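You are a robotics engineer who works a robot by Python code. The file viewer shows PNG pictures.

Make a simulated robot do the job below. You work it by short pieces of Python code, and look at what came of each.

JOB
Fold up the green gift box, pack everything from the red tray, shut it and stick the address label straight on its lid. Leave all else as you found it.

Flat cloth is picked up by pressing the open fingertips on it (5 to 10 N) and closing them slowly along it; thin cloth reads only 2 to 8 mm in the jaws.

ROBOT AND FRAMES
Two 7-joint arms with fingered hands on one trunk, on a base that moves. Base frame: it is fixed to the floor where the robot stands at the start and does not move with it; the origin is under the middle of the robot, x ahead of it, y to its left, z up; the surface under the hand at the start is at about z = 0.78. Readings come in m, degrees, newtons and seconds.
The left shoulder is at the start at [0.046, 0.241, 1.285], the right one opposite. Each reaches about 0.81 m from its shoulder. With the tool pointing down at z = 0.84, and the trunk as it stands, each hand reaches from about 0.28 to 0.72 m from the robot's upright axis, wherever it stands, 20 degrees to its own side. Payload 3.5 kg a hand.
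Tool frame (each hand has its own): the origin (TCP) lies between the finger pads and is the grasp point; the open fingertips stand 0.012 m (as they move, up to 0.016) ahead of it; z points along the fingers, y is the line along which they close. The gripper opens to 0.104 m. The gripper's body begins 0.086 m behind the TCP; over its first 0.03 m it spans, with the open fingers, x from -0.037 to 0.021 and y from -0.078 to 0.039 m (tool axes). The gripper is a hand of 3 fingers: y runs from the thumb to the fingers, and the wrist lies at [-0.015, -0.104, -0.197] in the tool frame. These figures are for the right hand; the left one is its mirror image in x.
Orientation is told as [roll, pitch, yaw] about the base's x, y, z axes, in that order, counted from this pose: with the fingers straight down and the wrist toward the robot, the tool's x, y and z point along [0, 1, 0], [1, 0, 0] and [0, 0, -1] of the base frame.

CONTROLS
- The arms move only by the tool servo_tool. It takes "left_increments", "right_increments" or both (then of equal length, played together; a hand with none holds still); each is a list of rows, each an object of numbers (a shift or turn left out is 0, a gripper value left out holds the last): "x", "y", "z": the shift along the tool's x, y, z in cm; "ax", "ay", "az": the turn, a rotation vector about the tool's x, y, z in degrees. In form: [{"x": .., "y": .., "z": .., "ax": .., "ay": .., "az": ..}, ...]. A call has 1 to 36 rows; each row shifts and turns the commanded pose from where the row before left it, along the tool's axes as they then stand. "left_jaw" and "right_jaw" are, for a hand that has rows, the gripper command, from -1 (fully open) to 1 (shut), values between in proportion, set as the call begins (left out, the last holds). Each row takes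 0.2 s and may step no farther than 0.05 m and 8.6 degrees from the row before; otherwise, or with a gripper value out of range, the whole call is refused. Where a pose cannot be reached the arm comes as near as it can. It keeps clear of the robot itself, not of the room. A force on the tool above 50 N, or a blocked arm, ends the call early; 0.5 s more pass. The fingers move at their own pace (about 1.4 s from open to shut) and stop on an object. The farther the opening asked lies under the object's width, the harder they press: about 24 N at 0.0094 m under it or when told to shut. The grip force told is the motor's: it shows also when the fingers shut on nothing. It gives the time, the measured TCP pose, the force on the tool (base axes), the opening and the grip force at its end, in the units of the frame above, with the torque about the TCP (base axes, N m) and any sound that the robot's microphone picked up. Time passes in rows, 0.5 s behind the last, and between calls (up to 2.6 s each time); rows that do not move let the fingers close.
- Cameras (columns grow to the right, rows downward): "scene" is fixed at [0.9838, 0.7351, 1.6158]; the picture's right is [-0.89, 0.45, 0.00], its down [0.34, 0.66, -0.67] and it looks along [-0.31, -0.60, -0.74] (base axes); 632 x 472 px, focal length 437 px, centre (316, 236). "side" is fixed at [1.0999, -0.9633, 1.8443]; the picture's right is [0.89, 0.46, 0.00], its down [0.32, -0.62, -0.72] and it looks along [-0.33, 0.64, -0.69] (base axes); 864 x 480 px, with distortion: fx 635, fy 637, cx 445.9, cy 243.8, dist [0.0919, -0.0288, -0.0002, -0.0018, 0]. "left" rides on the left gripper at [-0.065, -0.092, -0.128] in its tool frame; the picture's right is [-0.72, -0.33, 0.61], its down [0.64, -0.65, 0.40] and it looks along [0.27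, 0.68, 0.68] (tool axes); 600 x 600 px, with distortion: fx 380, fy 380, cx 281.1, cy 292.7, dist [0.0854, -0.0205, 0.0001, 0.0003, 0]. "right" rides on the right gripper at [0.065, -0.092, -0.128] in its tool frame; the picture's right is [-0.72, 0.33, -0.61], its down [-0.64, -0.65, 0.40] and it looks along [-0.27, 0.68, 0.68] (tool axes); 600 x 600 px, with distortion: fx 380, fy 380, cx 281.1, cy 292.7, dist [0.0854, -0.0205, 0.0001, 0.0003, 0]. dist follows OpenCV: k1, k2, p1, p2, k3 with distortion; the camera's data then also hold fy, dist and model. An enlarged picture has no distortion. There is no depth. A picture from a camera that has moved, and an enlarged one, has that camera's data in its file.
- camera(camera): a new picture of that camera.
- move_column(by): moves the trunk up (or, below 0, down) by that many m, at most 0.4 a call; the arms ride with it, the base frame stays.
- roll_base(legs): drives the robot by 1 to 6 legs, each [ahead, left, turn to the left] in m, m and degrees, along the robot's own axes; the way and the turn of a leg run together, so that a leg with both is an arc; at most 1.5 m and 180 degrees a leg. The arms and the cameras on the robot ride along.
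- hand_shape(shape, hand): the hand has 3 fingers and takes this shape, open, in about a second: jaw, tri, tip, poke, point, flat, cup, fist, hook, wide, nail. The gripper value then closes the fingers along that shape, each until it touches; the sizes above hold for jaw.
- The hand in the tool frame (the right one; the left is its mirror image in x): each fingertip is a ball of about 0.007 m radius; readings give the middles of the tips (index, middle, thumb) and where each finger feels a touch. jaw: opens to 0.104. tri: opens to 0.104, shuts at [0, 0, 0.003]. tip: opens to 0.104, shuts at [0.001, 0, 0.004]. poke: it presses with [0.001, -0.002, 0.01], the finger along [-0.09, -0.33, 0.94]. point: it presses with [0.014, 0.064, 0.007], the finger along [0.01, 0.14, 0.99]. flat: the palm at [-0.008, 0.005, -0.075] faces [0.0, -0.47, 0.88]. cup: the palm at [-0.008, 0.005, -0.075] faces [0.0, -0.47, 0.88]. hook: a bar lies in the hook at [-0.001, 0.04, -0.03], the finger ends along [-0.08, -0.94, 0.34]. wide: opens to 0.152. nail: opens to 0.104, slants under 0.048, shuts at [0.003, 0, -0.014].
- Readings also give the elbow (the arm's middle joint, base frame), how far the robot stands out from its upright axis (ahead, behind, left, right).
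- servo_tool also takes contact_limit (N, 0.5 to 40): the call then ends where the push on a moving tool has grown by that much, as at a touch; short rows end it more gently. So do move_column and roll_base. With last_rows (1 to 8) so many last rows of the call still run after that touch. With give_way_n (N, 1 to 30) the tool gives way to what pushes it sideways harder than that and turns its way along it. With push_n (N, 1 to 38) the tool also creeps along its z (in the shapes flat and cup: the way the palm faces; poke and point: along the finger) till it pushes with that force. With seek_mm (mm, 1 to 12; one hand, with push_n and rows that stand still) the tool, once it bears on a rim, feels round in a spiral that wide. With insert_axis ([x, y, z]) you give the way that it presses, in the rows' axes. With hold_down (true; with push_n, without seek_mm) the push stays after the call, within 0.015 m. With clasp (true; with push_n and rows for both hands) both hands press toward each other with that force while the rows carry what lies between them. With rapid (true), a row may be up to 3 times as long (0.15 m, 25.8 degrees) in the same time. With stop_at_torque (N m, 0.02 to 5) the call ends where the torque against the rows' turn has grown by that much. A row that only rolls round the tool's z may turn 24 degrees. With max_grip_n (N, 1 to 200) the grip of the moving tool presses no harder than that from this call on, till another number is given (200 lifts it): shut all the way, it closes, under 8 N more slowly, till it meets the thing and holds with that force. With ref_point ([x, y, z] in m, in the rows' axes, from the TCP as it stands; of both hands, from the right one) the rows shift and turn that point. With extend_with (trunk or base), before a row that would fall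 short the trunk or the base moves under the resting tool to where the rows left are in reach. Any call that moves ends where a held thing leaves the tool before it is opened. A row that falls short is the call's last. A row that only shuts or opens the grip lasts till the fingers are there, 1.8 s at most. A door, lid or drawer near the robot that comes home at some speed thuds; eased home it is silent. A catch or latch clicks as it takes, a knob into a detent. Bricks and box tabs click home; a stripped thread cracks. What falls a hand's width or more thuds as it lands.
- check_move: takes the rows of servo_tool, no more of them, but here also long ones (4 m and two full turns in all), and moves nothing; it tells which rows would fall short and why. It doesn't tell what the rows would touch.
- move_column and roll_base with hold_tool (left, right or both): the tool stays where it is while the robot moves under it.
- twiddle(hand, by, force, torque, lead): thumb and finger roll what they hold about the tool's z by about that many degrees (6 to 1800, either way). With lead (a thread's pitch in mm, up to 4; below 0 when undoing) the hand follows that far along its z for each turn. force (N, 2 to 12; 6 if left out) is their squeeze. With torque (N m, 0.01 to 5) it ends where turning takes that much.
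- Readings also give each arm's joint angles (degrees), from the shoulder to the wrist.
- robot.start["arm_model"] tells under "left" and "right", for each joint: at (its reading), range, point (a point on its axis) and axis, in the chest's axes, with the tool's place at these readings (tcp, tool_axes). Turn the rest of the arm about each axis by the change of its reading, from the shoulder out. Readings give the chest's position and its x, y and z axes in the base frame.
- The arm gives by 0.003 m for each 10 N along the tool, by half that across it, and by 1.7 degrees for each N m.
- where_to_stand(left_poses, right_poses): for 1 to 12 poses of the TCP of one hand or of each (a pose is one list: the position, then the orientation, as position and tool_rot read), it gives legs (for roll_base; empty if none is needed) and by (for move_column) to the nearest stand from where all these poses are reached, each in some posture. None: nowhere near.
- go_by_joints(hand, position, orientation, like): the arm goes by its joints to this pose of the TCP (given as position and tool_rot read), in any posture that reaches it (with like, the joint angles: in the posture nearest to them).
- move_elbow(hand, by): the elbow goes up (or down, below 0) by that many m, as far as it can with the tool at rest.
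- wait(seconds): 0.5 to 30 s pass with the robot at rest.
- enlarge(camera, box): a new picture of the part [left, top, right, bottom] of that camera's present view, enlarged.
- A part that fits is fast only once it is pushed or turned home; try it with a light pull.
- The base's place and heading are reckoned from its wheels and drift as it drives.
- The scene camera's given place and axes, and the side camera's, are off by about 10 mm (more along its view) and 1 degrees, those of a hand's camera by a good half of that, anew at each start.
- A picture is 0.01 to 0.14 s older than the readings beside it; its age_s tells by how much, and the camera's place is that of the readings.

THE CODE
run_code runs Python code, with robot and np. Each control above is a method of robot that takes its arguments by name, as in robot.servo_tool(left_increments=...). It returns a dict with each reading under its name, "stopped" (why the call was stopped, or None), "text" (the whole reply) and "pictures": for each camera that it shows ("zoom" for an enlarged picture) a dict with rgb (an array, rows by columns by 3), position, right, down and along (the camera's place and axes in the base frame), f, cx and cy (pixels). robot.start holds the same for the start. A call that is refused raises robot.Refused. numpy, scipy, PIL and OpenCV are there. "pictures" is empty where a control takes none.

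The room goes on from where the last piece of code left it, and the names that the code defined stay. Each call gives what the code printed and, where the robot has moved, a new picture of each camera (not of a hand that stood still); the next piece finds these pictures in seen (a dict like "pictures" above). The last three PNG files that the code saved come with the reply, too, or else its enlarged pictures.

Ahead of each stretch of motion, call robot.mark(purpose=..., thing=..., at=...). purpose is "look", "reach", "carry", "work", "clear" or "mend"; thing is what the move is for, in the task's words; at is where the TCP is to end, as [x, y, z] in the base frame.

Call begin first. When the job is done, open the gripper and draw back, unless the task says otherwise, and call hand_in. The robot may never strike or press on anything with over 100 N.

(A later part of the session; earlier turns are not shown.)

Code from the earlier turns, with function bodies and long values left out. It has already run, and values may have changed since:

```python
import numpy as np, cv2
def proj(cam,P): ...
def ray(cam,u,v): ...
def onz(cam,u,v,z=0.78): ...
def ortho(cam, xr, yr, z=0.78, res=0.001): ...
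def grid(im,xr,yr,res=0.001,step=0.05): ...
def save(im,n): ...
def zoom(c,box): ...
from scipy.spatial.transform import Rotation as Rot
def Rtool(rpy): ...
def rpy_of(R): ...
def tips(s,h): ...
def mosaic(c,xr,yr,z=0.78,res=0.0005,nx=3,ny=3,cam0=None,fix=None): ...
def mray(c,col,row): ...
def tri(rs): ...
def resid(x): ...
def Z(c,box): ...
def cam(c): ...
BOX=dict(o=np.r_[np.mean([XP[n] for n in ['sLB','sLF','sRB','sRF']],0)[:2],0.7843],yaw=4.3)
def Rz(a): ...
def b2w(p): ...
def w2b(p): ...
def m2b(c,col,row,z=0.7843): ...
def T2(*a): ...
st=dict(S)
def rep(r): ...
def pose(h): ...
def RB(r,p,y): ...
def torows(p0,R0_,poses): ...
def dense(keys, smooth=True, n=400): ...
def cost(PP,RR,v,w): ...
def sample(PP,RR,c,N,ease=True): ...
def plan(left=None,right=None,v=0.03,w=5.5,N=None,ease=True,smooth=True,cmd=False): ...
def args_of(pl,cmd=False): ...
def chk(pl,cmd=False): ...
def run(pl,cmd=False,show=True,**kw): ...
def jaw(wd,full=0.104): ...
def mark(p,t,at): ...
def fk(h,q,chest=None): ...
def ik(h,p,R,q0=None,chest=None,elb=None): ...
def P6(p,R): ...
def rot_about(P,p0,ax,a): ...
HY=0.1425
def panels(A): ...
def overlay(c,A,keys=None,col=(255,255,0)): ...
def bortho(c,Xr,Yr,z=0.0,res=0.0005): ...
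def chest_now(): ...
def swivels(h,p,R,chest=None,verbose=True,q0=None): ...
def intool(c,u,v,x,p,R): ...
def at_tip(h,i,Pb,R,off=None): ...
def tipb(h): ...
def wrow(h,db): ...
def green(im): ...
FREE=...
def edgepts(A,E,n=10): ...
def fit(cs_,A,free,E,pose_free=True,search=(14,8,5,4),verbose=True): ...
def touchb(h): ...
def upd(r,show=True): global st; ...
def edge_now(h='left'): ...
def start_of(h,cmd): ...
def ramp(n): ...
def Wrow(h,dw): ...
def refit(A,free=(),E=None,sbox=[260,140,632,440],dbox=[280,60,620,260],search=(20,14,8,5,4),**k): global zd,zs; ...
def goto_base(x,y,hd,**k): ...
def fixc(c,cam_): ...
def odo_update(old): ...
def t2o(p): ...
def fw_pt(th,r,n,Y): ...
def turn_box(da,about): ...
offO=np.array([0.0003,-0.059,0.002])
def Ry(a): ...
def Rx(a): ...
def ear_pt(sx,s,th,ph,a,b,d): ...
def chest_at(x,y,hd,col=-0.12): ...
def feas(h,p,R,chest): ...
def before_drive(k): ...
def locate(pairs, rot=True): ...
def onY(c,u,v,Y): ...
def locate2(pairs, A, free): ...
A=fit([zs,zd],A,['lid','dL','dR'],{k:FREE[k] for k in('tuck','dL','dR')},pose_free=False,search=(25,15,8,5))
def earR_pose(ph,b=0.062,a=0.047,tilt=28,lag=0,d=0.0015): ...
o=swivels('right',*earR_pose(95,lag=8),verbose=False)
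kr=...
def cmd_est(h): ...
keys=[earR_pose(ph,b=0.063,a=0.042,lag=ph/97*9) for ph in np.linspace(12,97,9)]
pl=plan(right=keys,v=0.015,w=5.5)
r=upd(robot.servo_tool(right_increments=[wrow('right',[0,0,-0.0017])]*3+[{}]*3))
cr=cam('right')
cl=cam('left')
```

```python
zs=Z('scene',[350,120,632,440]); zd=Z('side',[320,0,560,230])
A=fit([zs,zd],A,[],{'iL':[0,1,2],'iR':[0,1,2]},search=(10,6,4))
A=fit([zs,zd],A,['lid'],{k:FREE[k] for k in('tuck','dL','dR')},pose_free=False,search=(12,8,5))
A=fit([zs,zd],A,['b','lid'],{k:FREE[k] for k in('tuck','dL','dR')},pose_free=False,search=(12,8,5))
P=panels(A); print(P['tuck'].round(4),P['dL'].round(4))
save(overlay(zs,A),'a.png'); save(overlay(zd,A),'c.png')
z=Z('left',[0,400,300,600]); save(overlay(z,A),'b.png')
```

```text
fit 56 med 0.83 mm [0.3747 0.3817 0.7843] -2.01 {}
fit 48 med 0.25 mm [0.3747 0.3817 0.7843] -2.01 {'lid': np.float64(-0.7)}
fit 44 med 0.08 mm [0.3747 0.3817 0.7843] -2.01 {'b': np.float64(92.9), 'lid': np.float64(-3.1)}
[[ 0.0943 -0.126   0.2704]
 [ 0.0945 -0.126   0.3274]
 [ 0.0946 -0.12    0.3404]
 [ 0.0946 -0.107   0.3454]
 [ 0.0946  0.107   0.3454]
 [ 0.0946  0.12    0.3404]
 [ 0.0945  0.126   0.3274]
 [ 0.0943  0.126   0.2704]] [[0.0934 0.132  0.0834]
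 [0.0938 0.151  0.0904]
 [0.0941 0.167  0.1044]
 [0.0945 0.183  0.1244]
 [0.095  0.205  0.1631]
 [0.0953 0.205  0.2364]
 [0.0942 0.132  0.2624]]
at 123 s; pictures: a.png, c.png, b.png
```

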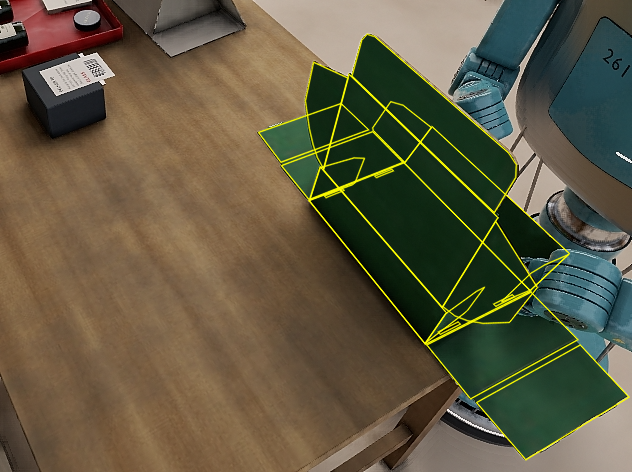

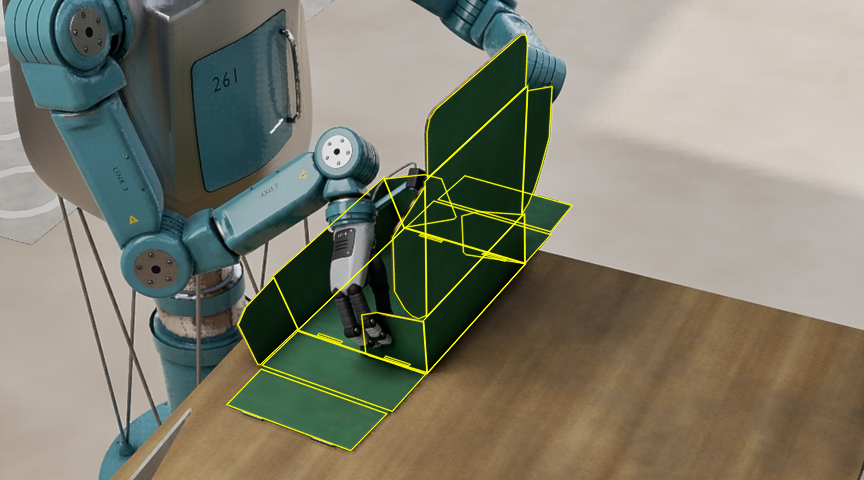

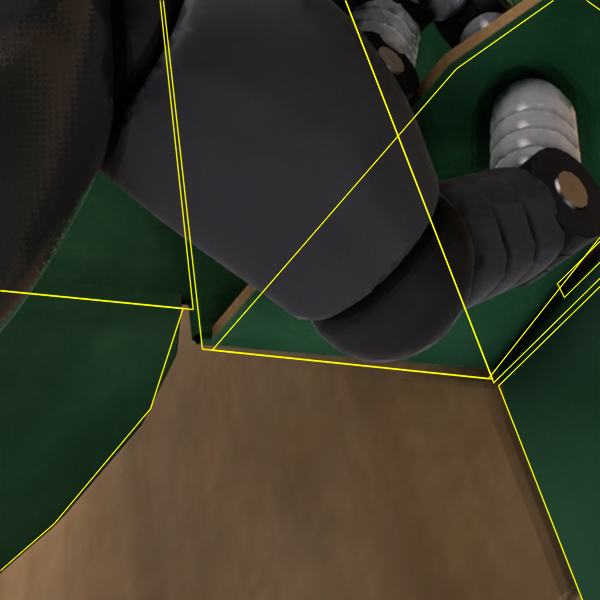

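```python
cl=cam('left'); cr=cam('right')
z=Z('left',[240,130,560,450]); save(z['rgb'],'a.png')
A=locate2([(cl,427,300,[-0.033,0.136,0]),(cl,487,241,[-0.069,0.136,0]),(cl,331,399,[0.033,0.136,0]),(cl,229,144,[-0.033,-0.136,0]),(cl,251,113,[-0.069,-0.136,0]),
 (cr,388,466,[-0.033,-0.136,0]),(cr,462,503,[-0.069,-0.136,0]),(cr,263,404,[0.033,-0.136,0]),
 (cl,281,298,'beL',3),(cl,354,343,'beL',2),(cl,344,183,'feL',3),(cl,375,311,'feL',2),(cl,411,93,'feL',4)],dict(A,b=91),['f','feL','b','beL'])
save(overlay(z,A),'b.png'); print(panels(A)['beL'].round(4),panels(A)['feL'].round(4),touchb('left'))
```

```text
[ 0.7  0.4  1.5 -0.4 -0.4 -0.8  0.5 -3.5  2.4 -3.8 -1.3 -1.3  0.4 -0.7
 -2.2 -0.3  0.5  0.3 -2.9  2.7  1.3 -3.   0.9 -0.8 -0.6  3.3] {'o': array([0.3738877 , 0.37986321, 0.7843    ]), 'yaw': np.float64(-1.4082759306775938)} {'f': np.float64(67.2), 'feL': np.float64(86.0), 'b': np.float64(91.9), 'beL': np.float64(99.7), 'lid': np.float64(-3.1), 'dL': np.float64(-1.0), 'dR': np.float64(0.4), 'beR': 90}
[[ 0.0975  0.14    0.0015]
 [ 0.0117  0.1253 -0.0013]
 [ 0.0077  0.1247  0.0015]
 [ 0.0058  0.1247  0.06  ]
 [ 0.0291  0.1287  0.0713]
 [ 0.0949  0.14    0.0785]] [[-0.0981  0.14    0.0014]
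 [-0.018   0.1461  0.0349]
 [-0.0155  0.1463  0.0393]
 [-0.0382  0.1463  0.0932]
 [-0.0643  0.1447  0.0936]
 [-0.1279  0.14    0.0724]] [array([0.0248, 0.1302, 0.0438]), array([0.0415, 0.133 , 0.0726]), array([0.0323, 0.135 , 0.044 ])]
at 123 s; pictures: a.png, b.png
```

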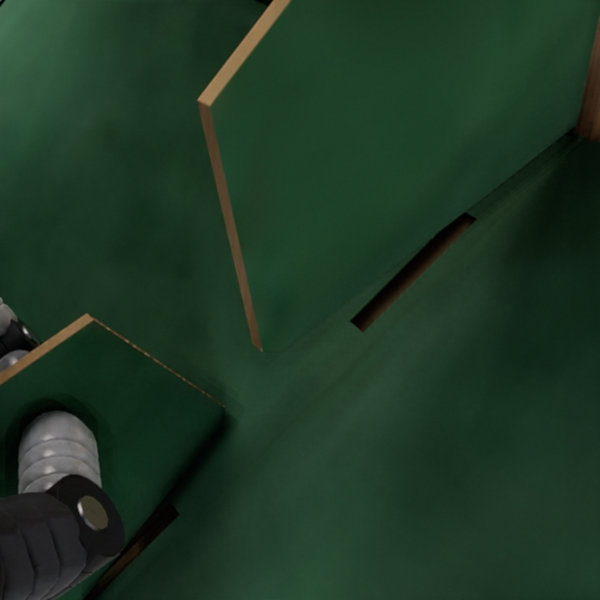

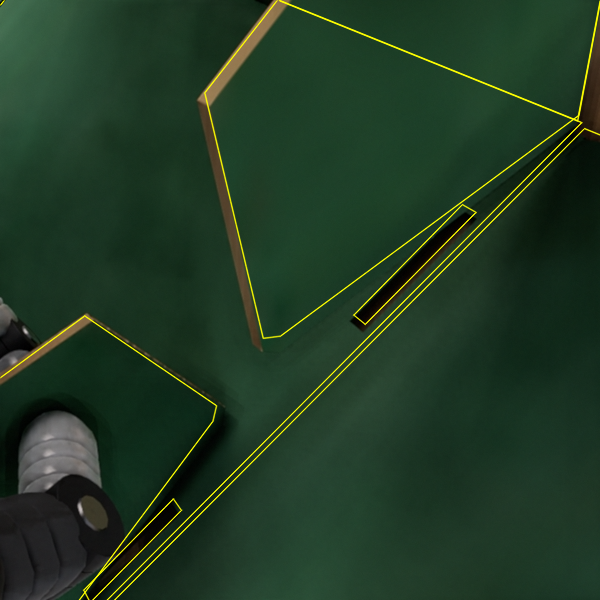

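```python
mark('work','green gift box: back left ear',pose('left')[0]+[0,0.008,0])
L=[wrow('left',d) for d in ([0,0,0.003],[0,0,0.003],[0,0.002,0.001],[0,0.003,0],[0,0.003,0])]+[{}]*2
Rr=[wrow('right',[0,0,-0.0018])]*2+[{}]*5
r=upd(robot.servo_tool(left_increments=L,right_increments=Rr)); print(touchb('left'),touchb('right'))
```

```text
t 124.8 stopped: None
  left [0.4095, 0.5154, 0.8216] box [0.0323 0.1364 0.0373] [0.2, 0.6, -100.3] F [-2.3, -4.2, 5.0] w 0.0 g 24.0 q [53.2, 37.7, -53.7, 99.9, 82.8, -73.9, -49.1]
  right [0.4079, 0.242, 0.8223] box [ 0.0374 -0.137   0.038 ] [28.3, -0.5, -89.4] F [-1.6, -2.3, 14.0] w 0.0113 g 24.3 q [19.5, -0.8, -36.8, 112.2, -44.3, -112.2, 109.5]
   left_mean force [-1.66, -2.98, 4.78]
   left_touch [[-0.0071, -0.0032, -0.0078], [0.0095, -0.0061, -0.0365], [-0.0017, -0.0077, -0.0091]]
   right_mean force [-2.46, -0.89, 13.72]
   right_touch [[0.0046, 0.0106, 0.0019], [-0.0108, 0.0112, 0.0032], [0.001, 0.0069, -0.0003]]
   left joints allow a turn about the tool's z of [150.0, -140.0]
   right joints allow a turn about the tool's z of [10.0, -180.0]
[array([0.0257, 0.1406, 0.0451]), array([0.0424, 0.1406, 0.0739]), array([0.0317, 0.1442, 0.0465])] [array([ 0.0427, -0.1474,  0.0386]), array([ 0.0298, -0.1485,  0.0302]), array([ 0.0384, -0.1438,  0.0388])]
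at 125 s; pictures: scene, left, side
```

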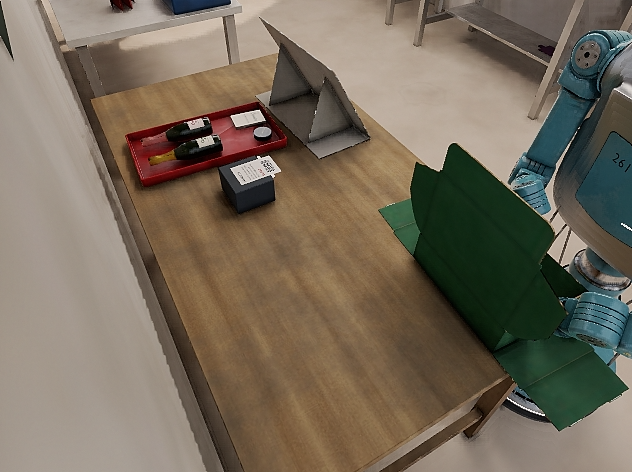

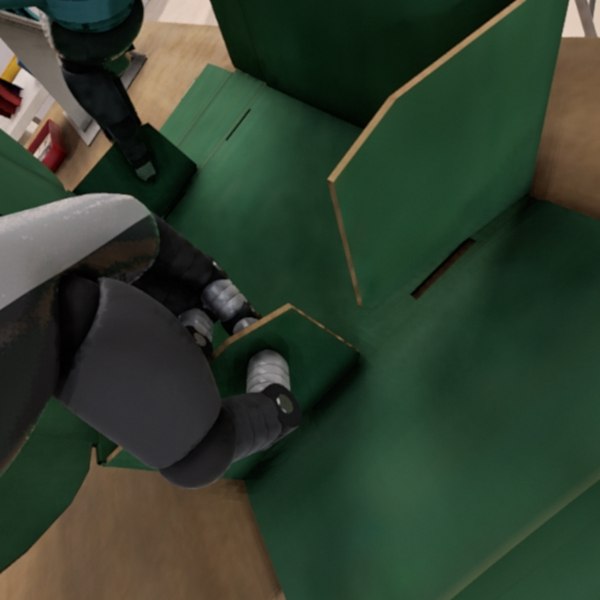

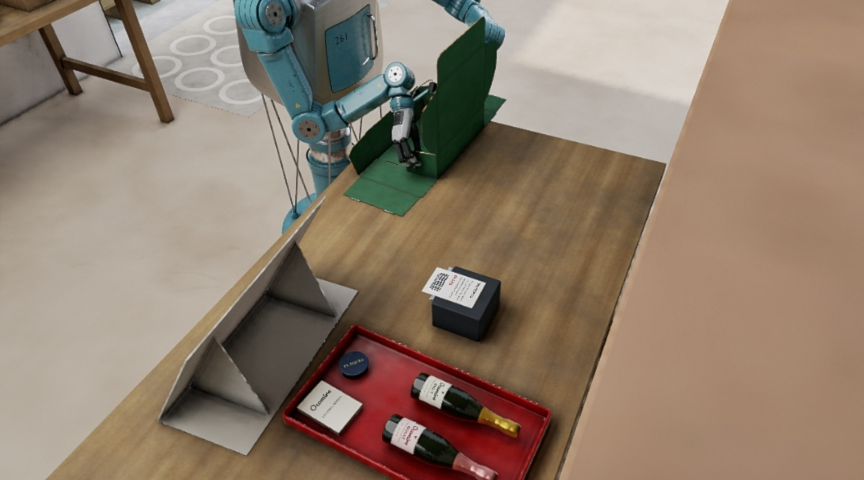

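```python
pl_,Rl_=cmd_est('left')
keys=[(pl_+[0,0,0.035],Rl_),(b2w([0.025,0.17,0.11]),RB(0,-8,-90)),(b2w([0.0,0.27,0.10]),RB(0,-25,-75))]
pl=plan(left=keys,v=0.025); pl['left']=[(pl_,Rl_)]*3+pl['left']; r=chk(pl)
offF=np.array([0.002,0.0585,0.004])
def sideF(s,y,z,pit,yaw,X=0.0,off=offF): return (b2w([X,s*(HY+y),z])-RB(0,pit,-s*yaw)@off,RB(0,pit,-s*yaw))
for a in [(0.19,-0.03,-45,60,-0.02),(0.19,-0.03,-45,45,-0.03),(0.16,-0.032,-45,60,-0.02),(0.132,0.068,-50,65,-0.015),(0.09,0.107,-57,75,-0.01),(0.02,0.125,-60,85,0),(-0.034,0.14,-57,88,0)]:
    print(a,feas('left',*sideF(1,*a),None))
if 'short' not in r['text']:
    mark('clear','green gift box: back left ear',keys[-1][0])
    r=run(pl,left_jaw=jaw(0.05)); print(touchb('right'))
    cl=cam('left'); A['beL']=90; save(overlay(cl,A),'b.png')
```

```text
{'left': 12} every row is in reach
left fingertips at the last pose, as now bent (base frame): [[0.376, 0.651, 0.898], [0.383, 0.676, 0.939], [0.372, 0.664, 0.894]]
(0.19, -0.03, -45, 60, -0.02) 0-105
(0.19, -0.03, -45, 45, -0.03) 0-90
(0.16, -0.032, -45, 60, -0.02) 0-90
(0.132, 0.068, -50, 65, -0.015) 0-90
(0.09, 0.107, -57, 75, -0.01) 0-90
(0.02, 0.125, -60, 85, 0) 0-75
(-0.034, 0.14, -57, 88, 0) 0-75
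t 130.0 stopped: None
  left [0.379, 0.6452, 0.885] box [-0.0014  0.2654  0.1007] [0.1, -24.6, -76.4] F [-0.1, 0.6, -0.1] w 0.0506 g 0.1 q [11.1, 73.7, -19.1, 114.8, 124.8, -44.3, -70.9]
  right [0.4083, 0.2425, 0.8222] box [ 0.0378 -0.1365  0.0379] [28.3, -0.5, -89.4] F [-2.0, -1.1, 15.9] w 0.0112 g 23.9 q [19.5, -0.8, -36.7, 112.0, -44.2, -112.1, 109.6]
   right_touch [[0.0049, 0.01, 0.002], [-0.0111, 0.0108, 0.0033], [0.0015, 0.0069, 0.0]]
   left joints allow a turn about the tool's z of [160.0, -30.0]
[array([ 0.0434, -0.1463,  0.0385]), array([ 0.03  , -0.1476,  0.0298]), array([ 0.0393, -0.1433,  0.0387])]
at 130 s; pictures: scene, left, side, b.png
```

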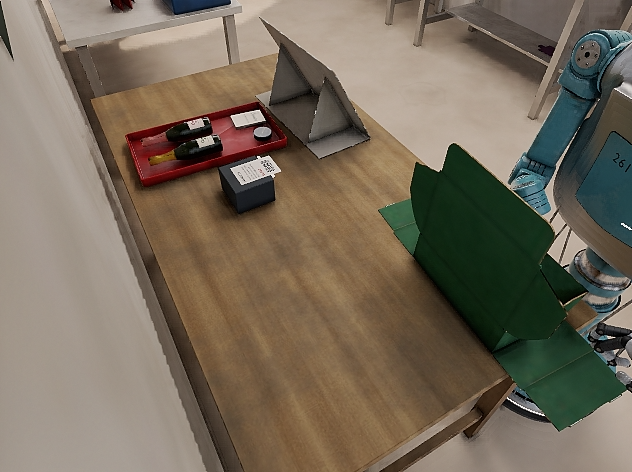

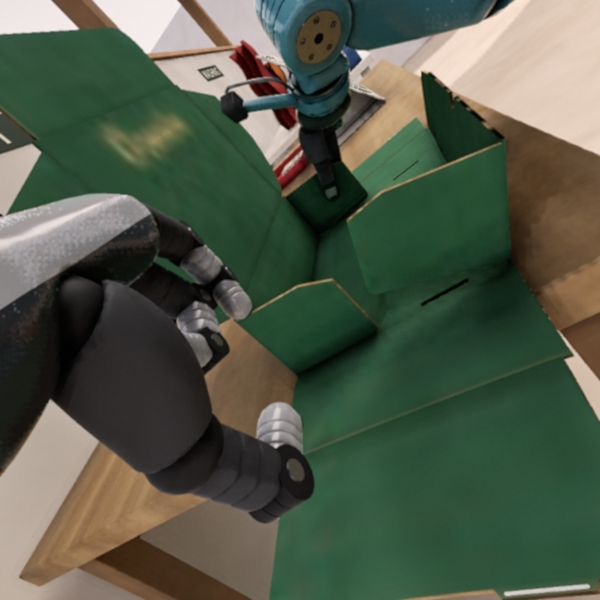

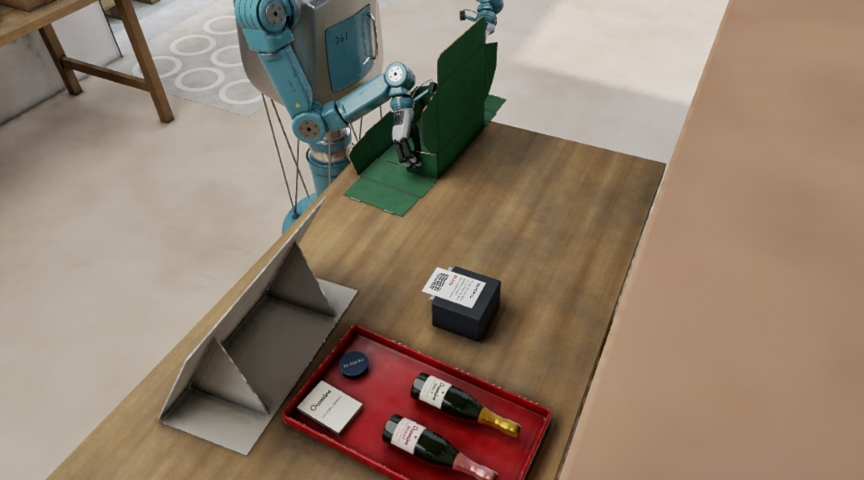

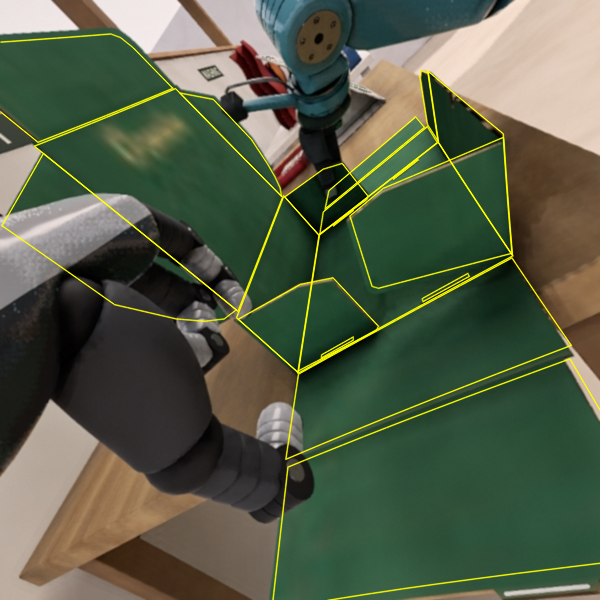

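```python
print(w2b(onz(cl,545,591,0.7835)).round(4),w2b(onz(cl,545,591,0.780)).round(4))
mark('reach','green gift box: left side wall',b2w([-0.04,0.34,-0.07]))
r=upd(robot.hand_shape(shape='jaw',hand='left'),False); print(st['left_fingertips'])
keys=[sideF(1,0.16,0.085,-35,66,-0.015),sideF(1,0.198,0.02,-44,62,-0.02),sideF(1,0.195,-0.028,-45,62,-0.02),sideF(1,0.166,-0.037,-45,62,-0.015)]
pl=plan(left=keys,v=0.025); r=chk(pl)
if 'short' not in r['text']:
    r=run(pl); print(tipb('left'),touchb('left'))
    cl=cam('left'); save(overlay(cl,A),'b.png')
```

```text
[-0.0479  0.3182 -0.0008] [-0.0468  0.3169 -0.0043]
[[-0.0061, 0.057, 0.003], [0.0112, 0.0546, 0.0037], [-0.0015, -0.0583, 0.0022]]
{'left': 11} every row is in reach
left fingertips at the last pose, as now bent (base frame): [[0.361, 0.689, 0.748], [0.375, 0.698, 0.745], [0.328, 0.765, 0.666]]
t 133.7 stopped: None
  left [0.3461, 0.7316, 0.707] box [-0.0364  0.3509 -0.0773] [0.2, -45.1, -63.8] F [0.6, 0.1, -0.5] w 0.0985 g 0.1 q [-5.7, 40.6, -0.9, 69.2, 138.3, -71.7, -120.0]
  right [0.4084, 0.2424, 0.8221] box [ 0.0379 -0.1366  0.0378] [28.3, -0.5, -89.4] F [-2.4, -1.1, 13.9] w 0.0109 g 23.8 q [19.6, -0.8, -36.7, 112.2, -44.3, -112.3, 109.5]
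   right_touch [[0.005, 0.01, 0.002], [-0.0112, 0.0106, 0.0027], [0.0002, 0.0068, 0.0001]]
   left joints allow a turn about the tool's z of [90.0, -110.0]
[[-0.022   0.3103 -0.0384]
 [-0.0055  0.3169 -0.0393]
 [-0.0557  0.3867 -0.1199]] [None, None, None]
at 134 s; pictures: scene, left, side, b.png
```

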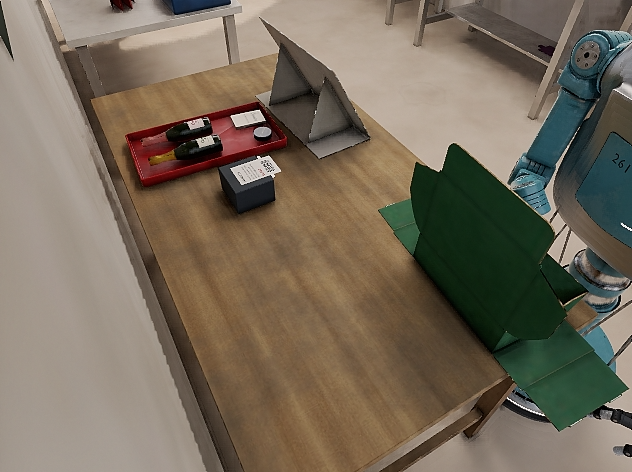

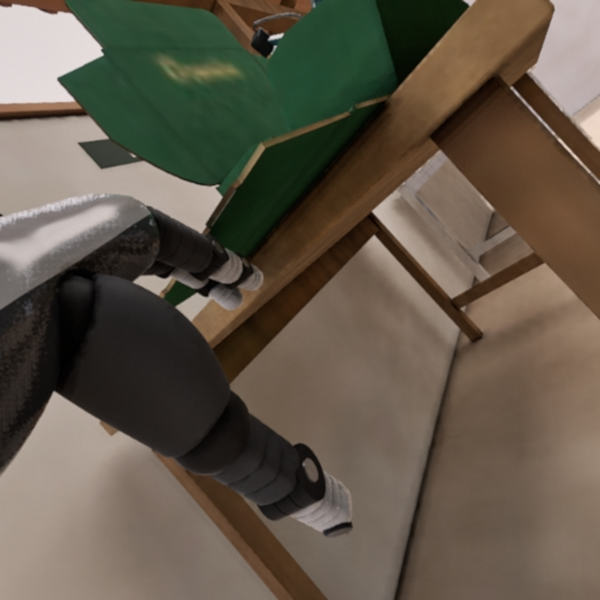

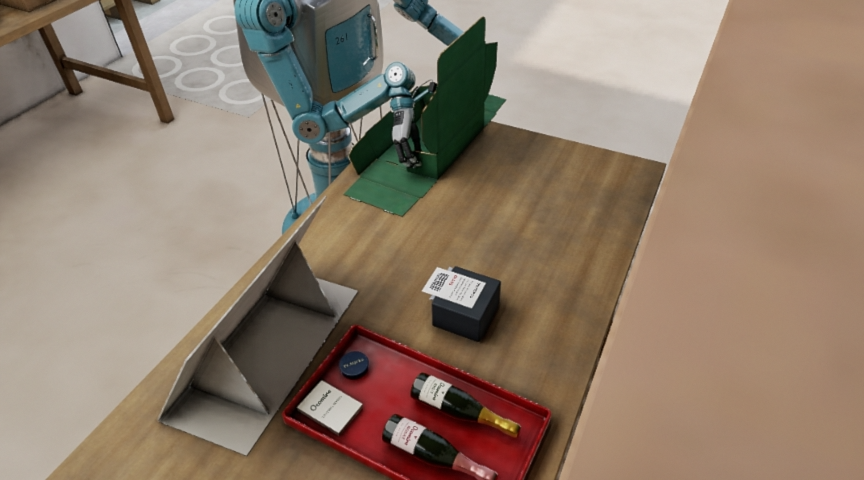

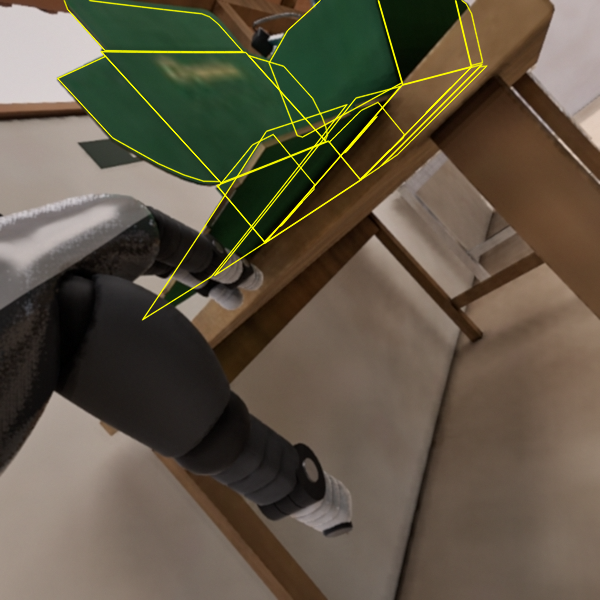

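```python
keys=[sideF(1,*a) for a in [(0.156,-0.034,-45,62,-0.014),(0.152,-0.008,-46,63,-0.013),(0.145,0.026,-48,65,-0.012),(0.132,0.06,-51,68,-0.011),(0.111,0.088,-54,72,-0.01),(0.087,0.106,-57,76,-0.008)]]
pl=plan(left=keys,v=0.016); pl['left']+=[pl['left'][-1]]*2; r=chk(pl)
if 'short' not in r['text']:
    mark('work','green gift box: left side wall',keys[-1][0])
    r=run(pl); print(tipb('left'),touchb('left'))
    A['oL']=45;A['iL']=25
    cl=cam('left'); save(overlay(cl,A,keys=['oL','iL','beL','feL']),'b.png')
    zs=Z('scene',[440,230,632,440]); zd=Z('side',[340,20,560,200]); save(overlay(zs,A,keys=['oL','iL']),'a.png'); save(overlay(zd,A,keys=['oL','iL']),'c.png')
```

```text
{'left': 13} every row is in reach
left fingertips at the last pose, as now bent (base frame): [[0.365, 0.608, 0.893], [0.382, 0.61, 0.893], [0.356, 0.672, 0.795]]
t 136.5 stopped: None
  left [0.3636, 0.6413, 0.8447] box [-0.0167  0.2611  0.0604] [0.1, -57.1, -77.2] F [0.2, 0.4, -0.3] w 0.0985 g 0.0 q [-1.5, 44.2, -3.3, 91.1, 142.5, -70.3, -104.7]
  right [0.409, 0.2428, 0.8229] box [ 0.0385 -0.1362  0.0386] [28.3, -0.5, -89.4] F [-2.3, -2.4, 14.4] w 0.0109 g 24.1 q [19.6, -0.8, -36.7, 112.2, -44.3, -112.3, 109.5]
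   left_mean force [0.22, 1.32, -0.32]
   left_touch [[-0.0104, 0.0663, 0.0069], None, None]
   right_mean force [-1.61, -2.0, 13.87]
   right_touch [[0.0043, 0.0094, 0.0024], [-0.0113, 0.0113, 0.0023], [0.0007, 0.0074, -0.0004]]
   left joints allow a turn about the tool's z of [110.0, -100.0]
[[-0.0138  0.226   0.1086]
 [ 0.0033  0.2294  0.1068]
 [-0.0248  0.2909  0.0102]] [array([-0.0165,  0.218 ,  0.1123]), None, None]
at 136 s; pictures: scene, left, side, b.png, a.png, c.png
```

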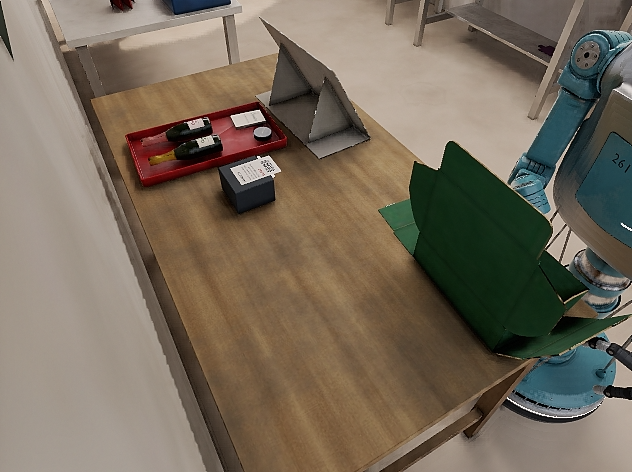

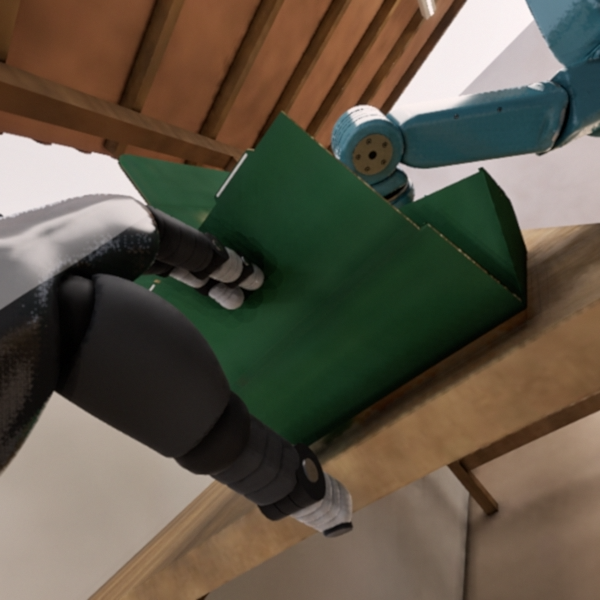

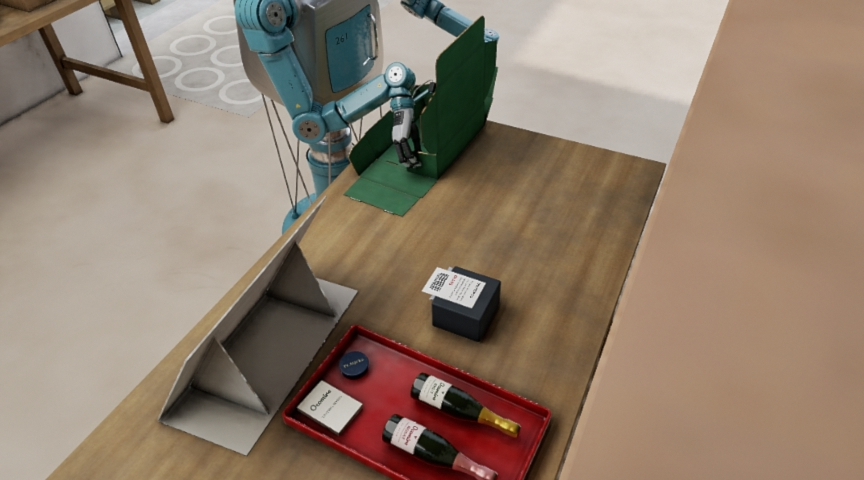

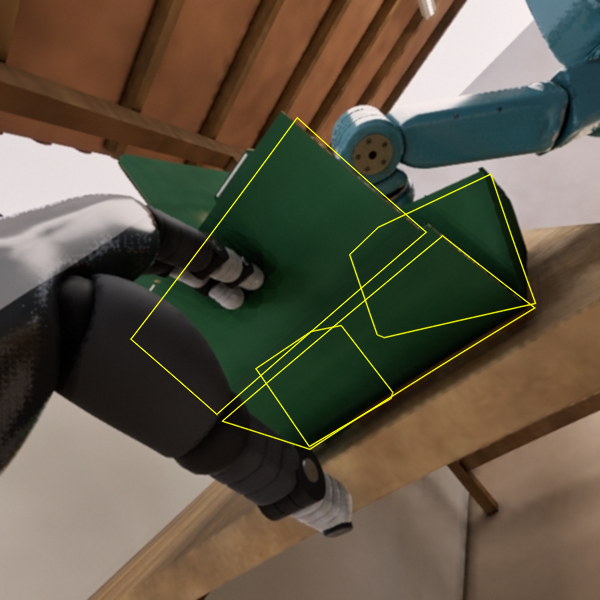

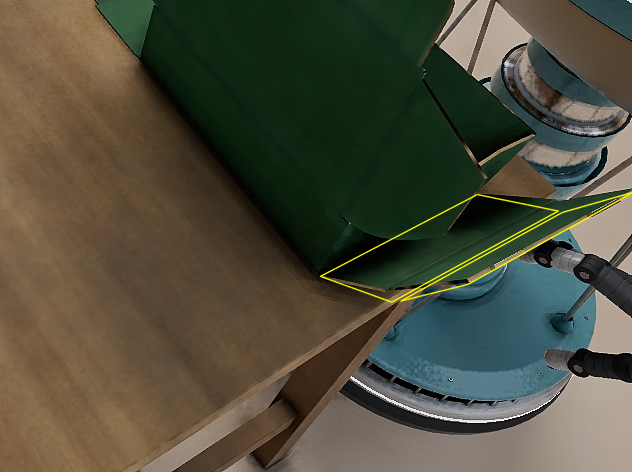

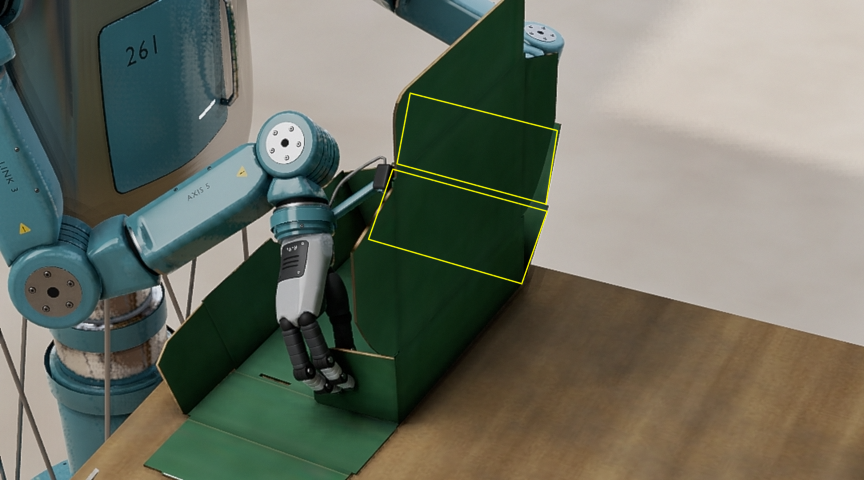

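```python
offF2=np.array([0.002,0.0405,0.004])
keys=[sideF(1,0.068,0.113,-59,80,-0.006,off=(offF+offF2)/2),sideF(1,0.043,0.121,-60,84,-0.004,off=offF2),sideF(1,0.016,0.127,-60,87,-0.002,off=offF2)]
pl=plan(left=keys,N=8); pl['left']+=[pl['left'][-1]]*2; r=chk(pl)
def look_side(al,ps,s='L'):
    global cl,zs,zd
    A['o'+s]=al;A['i'+s]=ps; h='left' if s=='L' else 'right'
    cl=cam(h); save(overlay(cl,A,keys=['o'+s,'i'+s,'be'+s,'fe'+s]),'b.png')
    zs=Z('scene',[440,230,632,420]); save(zs['rgb'],'a.png')
if 'short' not in r['text']:
    mark('work','green gift box: left side wall',keys[-1][0])
    r=run(pl,left_jaw=jaw(0.067)); print(tipb('left'),touchb('left'),st['left_fingertips'])
    look_side(80,16)
```

```text
{'left': 10} every row is in reach
left fingertips at the last pose, as now bent (base frame): [[0.368, 0.531, 0.929], [0.385, 0.531, 0.928], [0.372, 0.591, 0.827]]
t 138.6 stopped: None
  left [0.374, 0.5632, 0.8792] box [-0.0044  0.1833  0.0949] [-0.4, -60.0, -88.1] F [-0.9, 1.6, -0.4] w 0.0658 g 0.2 q [12.9, 40.1, -15.1, 92.4, 138.7, -70.9, -96.7]
  right [0.4087, 0.2428, 0.8225] box [ 0.0382 -0.1362  0.0382] [28.3, -0.4, -89.5] F [-2.4, -2.7, 12.8] w 0.0109 g 23.5 q [19.5, -0.8, -36.6, 112.1, -44.2, -112.2, 109.6]
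   left_mean force [-0.03, 1.46, -0.4]
   left_touch [[-0.0102, 0.044, 0.0119], None, None]
   right_mean force [-2.68, -1.8, 13.07]
   right_touch [[0.007, 0.0093, 0.002], [-0.0097, 0.0112, 0.0029], [0.0011, 0.0071, 0.0005]]
   left joints allow a turn about the tool's z of [110.0, -90.0]
[[-0.0088  0.1584  0.1283]
 [ 0.008   0.1599  0.1282]
 [-0.005   0.2016  0.0574]] [array([-0.0128,  0.1505,  0.1271]), None, None] [[-0.0058, 0.0412, 0.0047], [0.0111, 0.0409, 0.0041], [0.0005, -0.0416, 0.0029]]
at 139 s; pictures: scene, left, side, b.png, a.png
```

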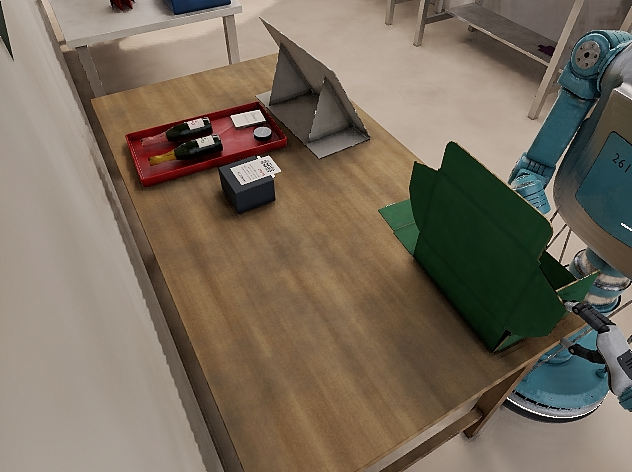

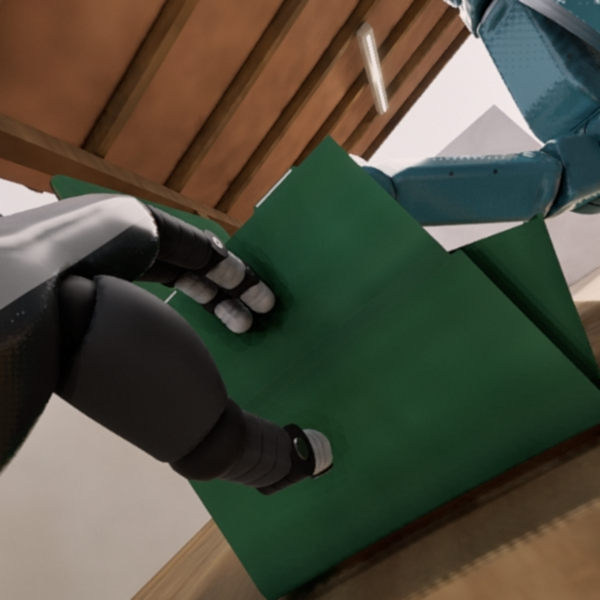

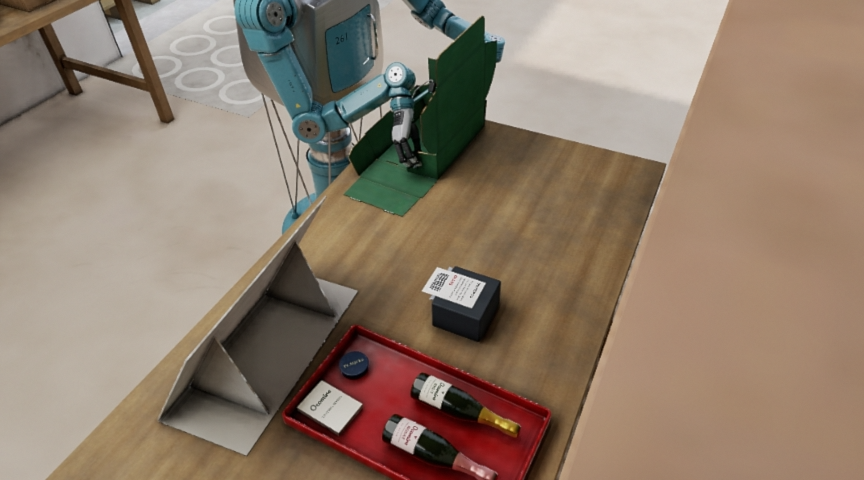

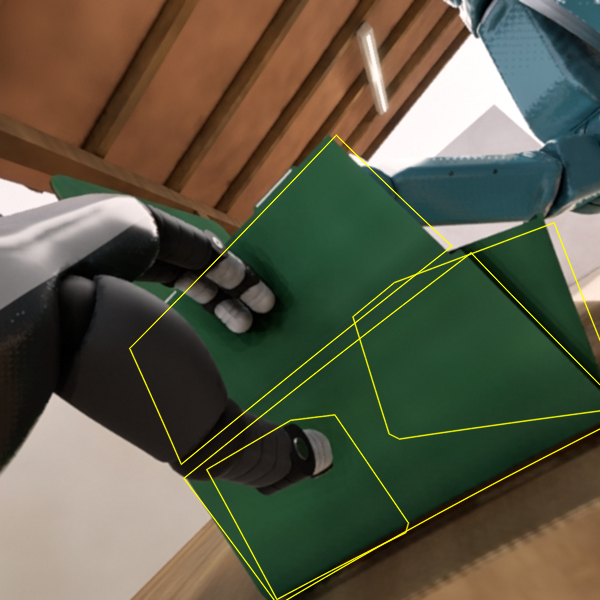

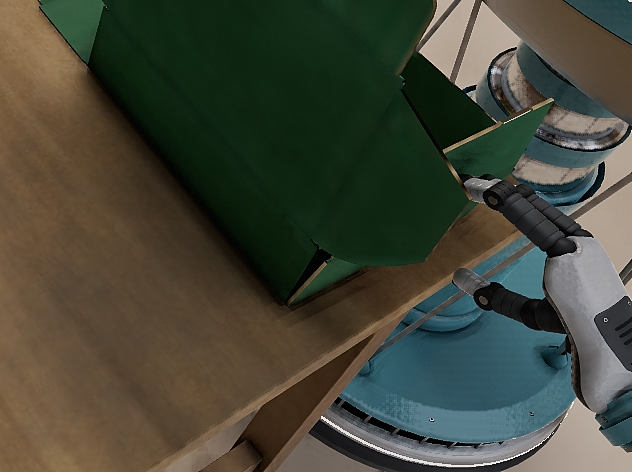

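```python
import inspect
print(offF, offF2, offO)
print(A)
print(BOX)
print(st.keys())
print(tipb('left')); print(tipb('right'))
```

```text
[0.002  0.0585 0.004 ] [0.002  0.0405 0.004 ] [ 0.0003 -0.059   0.002 ]
{'f': np.float64(67.24762942156451), 'feL': np.float64(86.00292874335774), 'b': np.float64(91.89683018246515), 'beL': 90, 'lid': np.float64(-3.142974662449166), 'dL': np.float64(-0.9704480861434683), 'dR': np.float64(0.43966213063066106), 'beR': 90, 'oL': 80, 'iL': 16}
{'o': array([0.3738877 , 0.37986321, 0.7843    ]), 'yaw': np.float64(-1.4082759306775938)}
dict_keys(['stopped', 'text', 't', 'left_position', 'left_tool_rot', 'left_contact_force', 'left_wrist_torque', 'left_grip_width', 'left_gripper_force', 'left_shape', 'left_fingertips', 'left_joint angles', 'left_elbow', 'right_position', 'right_tool_rot', 'right_contact_force', 'right_wrist_torque', 'right_grip_width', 'right_gripper_force', 'right_shape', 'right_fingertips', 'right_joint angles', 'right_elbow', 'trunk travel left (down, up)', 'robot x, y, heading', 'stands out', 'chest position', 'chest axes', 'pictures', 'arm_model', "left joints allow a turn about the tool's z of", "right joints allow a turn about the tool's z of", 'left_mean force', 'right_mean force', 'right_still pressing with', 'stopped in row 5 (left hand)', 'stopped in leg 1', 'stopped in row 5 (right hand)', 'left_still pressing with', 'left_touch', 'right_touch'])
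[[-0.0088  0.1584  0.1283]
 [ 0.008   0.1599  0.1282]
 [-0.005   0.2016  0.0574]]
[[ 0.0467 -0.1496  0.0393]
 [ 0.0307 -0.1521  0.0305]
 [ 0.0387 -0.1393  0.0396]]
at 139 s; pictures: none, as the robot has not moved
```

```python
cs=cam('scene'); cl=cam('left')
save(cs['rgb'],'a.png'); save(overlay(cl,A,keys=['oL','iL','beL','feL']),'b.png')
zs=Z('scene',[440,230,632,420]); save(zs['rgb'],'c.png')
```

```text
at 139 s; pictures: a.png, b.png, c.png
```

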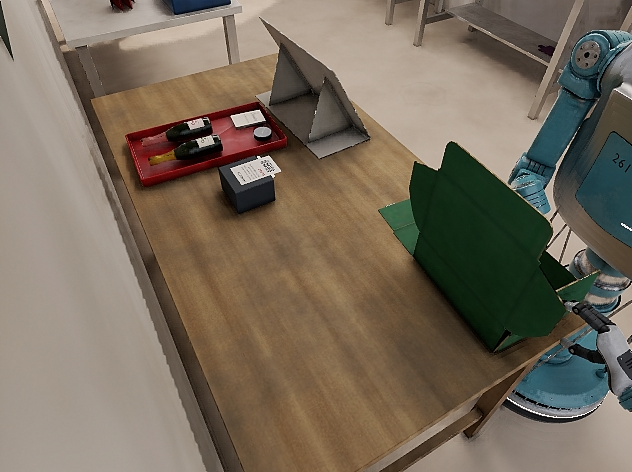

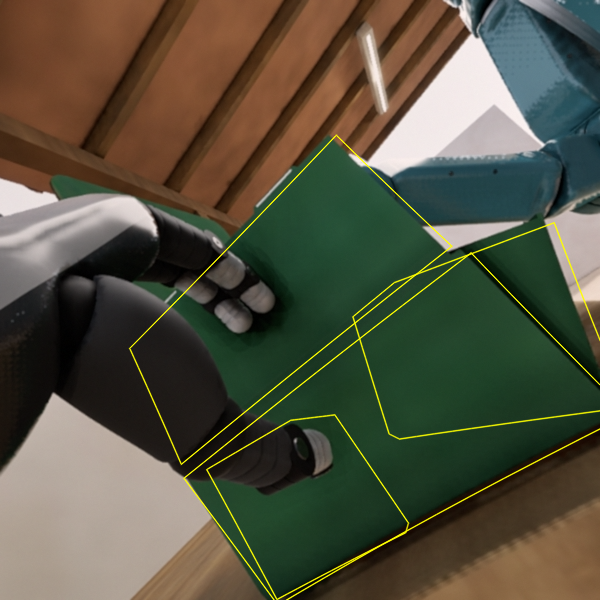

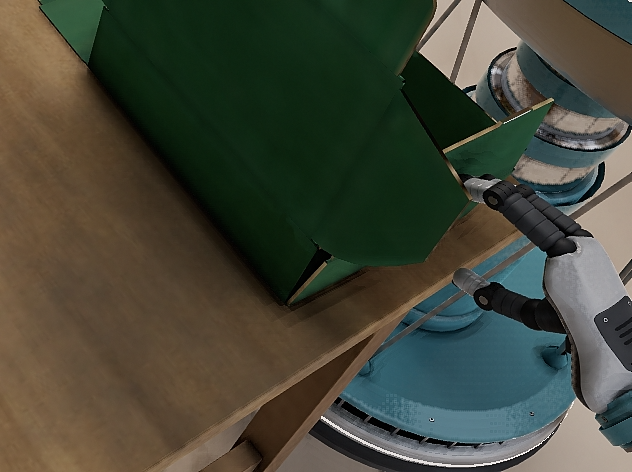

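```python
ks=[sideF(1,-0.010,0.135,-59,87,0.0,offF2),sideF(1,-0.034,0.1385,-57,87,0.0,offF2)]
pl=plan(left=ks,v=0.012,w=3)
chk(pl)
mark('work','left side wall of the gift box',ks[-1][0])
r=run(pl,contact_limit=12)
print(r['text'][-600:])
print(tipb('left'),touchb('left'))
look_side(90,40)
```

```text
{'left': 5} every row is in reach
left fingertips at the last pose, as now bent (base frame): [[0.367, 0.488, 0.923], [0.384, 0.489, 0.923], [0.372, 0.534, 0.855]]
t 141.1 stopped: None
  left [0.3724, 0.515, 0.8938] box [-0.0048  0.1351  0.1095] [0.1, -57.2, -88.6] F [-0.7, 4.5, 1.5] w 0.0652 g 0.0 q [15.5, 38.4, -19.2, 100.0, 131.9, -61.9, -89.9]
  right [0.4089, 0.243, 0.8225] box [ 0.0384 -0.136   0.0382] [28.3, -0.5, -89.5] F [-2.6, -1.9, 13.5] w 0.011 g 23.7 q [19.5, -0.8, -36.7, 112.1, -44.2, -112.1, 109.6]
   left_touch [None, [0.0071, 0.0403, 0.0112], [-0.001, -0.0381, 0.0081]]
   right_touch [[0.0056, 0.0089, 0.0025], [-0.0098, 0.0118, 0.0036], [0.0011, 0.0075, -0.0015]]
   left joints allow a turn about the tool's z of [130.0, -60.0]
[[0.0055, 0.0144, 0.0035], [-0.0108, 0.0156, 0.0031], [0.001, 0.0032, -0.001]]
right_touch: [[0.0056, 0.0089, 0.0025], [-0.0098, 0.0118, 0.0036], [0.0011, 0.0075, -0.0015]]
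right_joint angles: [19.5, -0.8, -36.7, 112.1, -44.2, -112.1, 109.6]
right_elbow: [0.0931, 0.206, 0.8677]
left joints allow a turn about the tool's z of: [130.0, -60.0]
trunk travel left (down, up): [-0.26, 0.494]
robot x, y, heading: [-0.0437, 0.437, -5.2]
stands out: [0.487, 0.24, 0.495, 0.303]
chest position: [0.0134, 0.4344, 1.1668]
chest axes: [[0.983, -0.0889, -0.1606], [0.09, 0.9959, -0.0005], [0.16, -0.0139, 0.987]]
[[-0.0089  0.1095  0.1405]
 [ 0.0072  0.1108  0.1414]
 [-0.0061  0.1558  0.0727]] [None, array([0.0038, 0.1042, 0.1373]), array([-0.0065,  0.1488,  0.0731])]
at 141 s; pictures: scene, left, side, b.png, a.png
```

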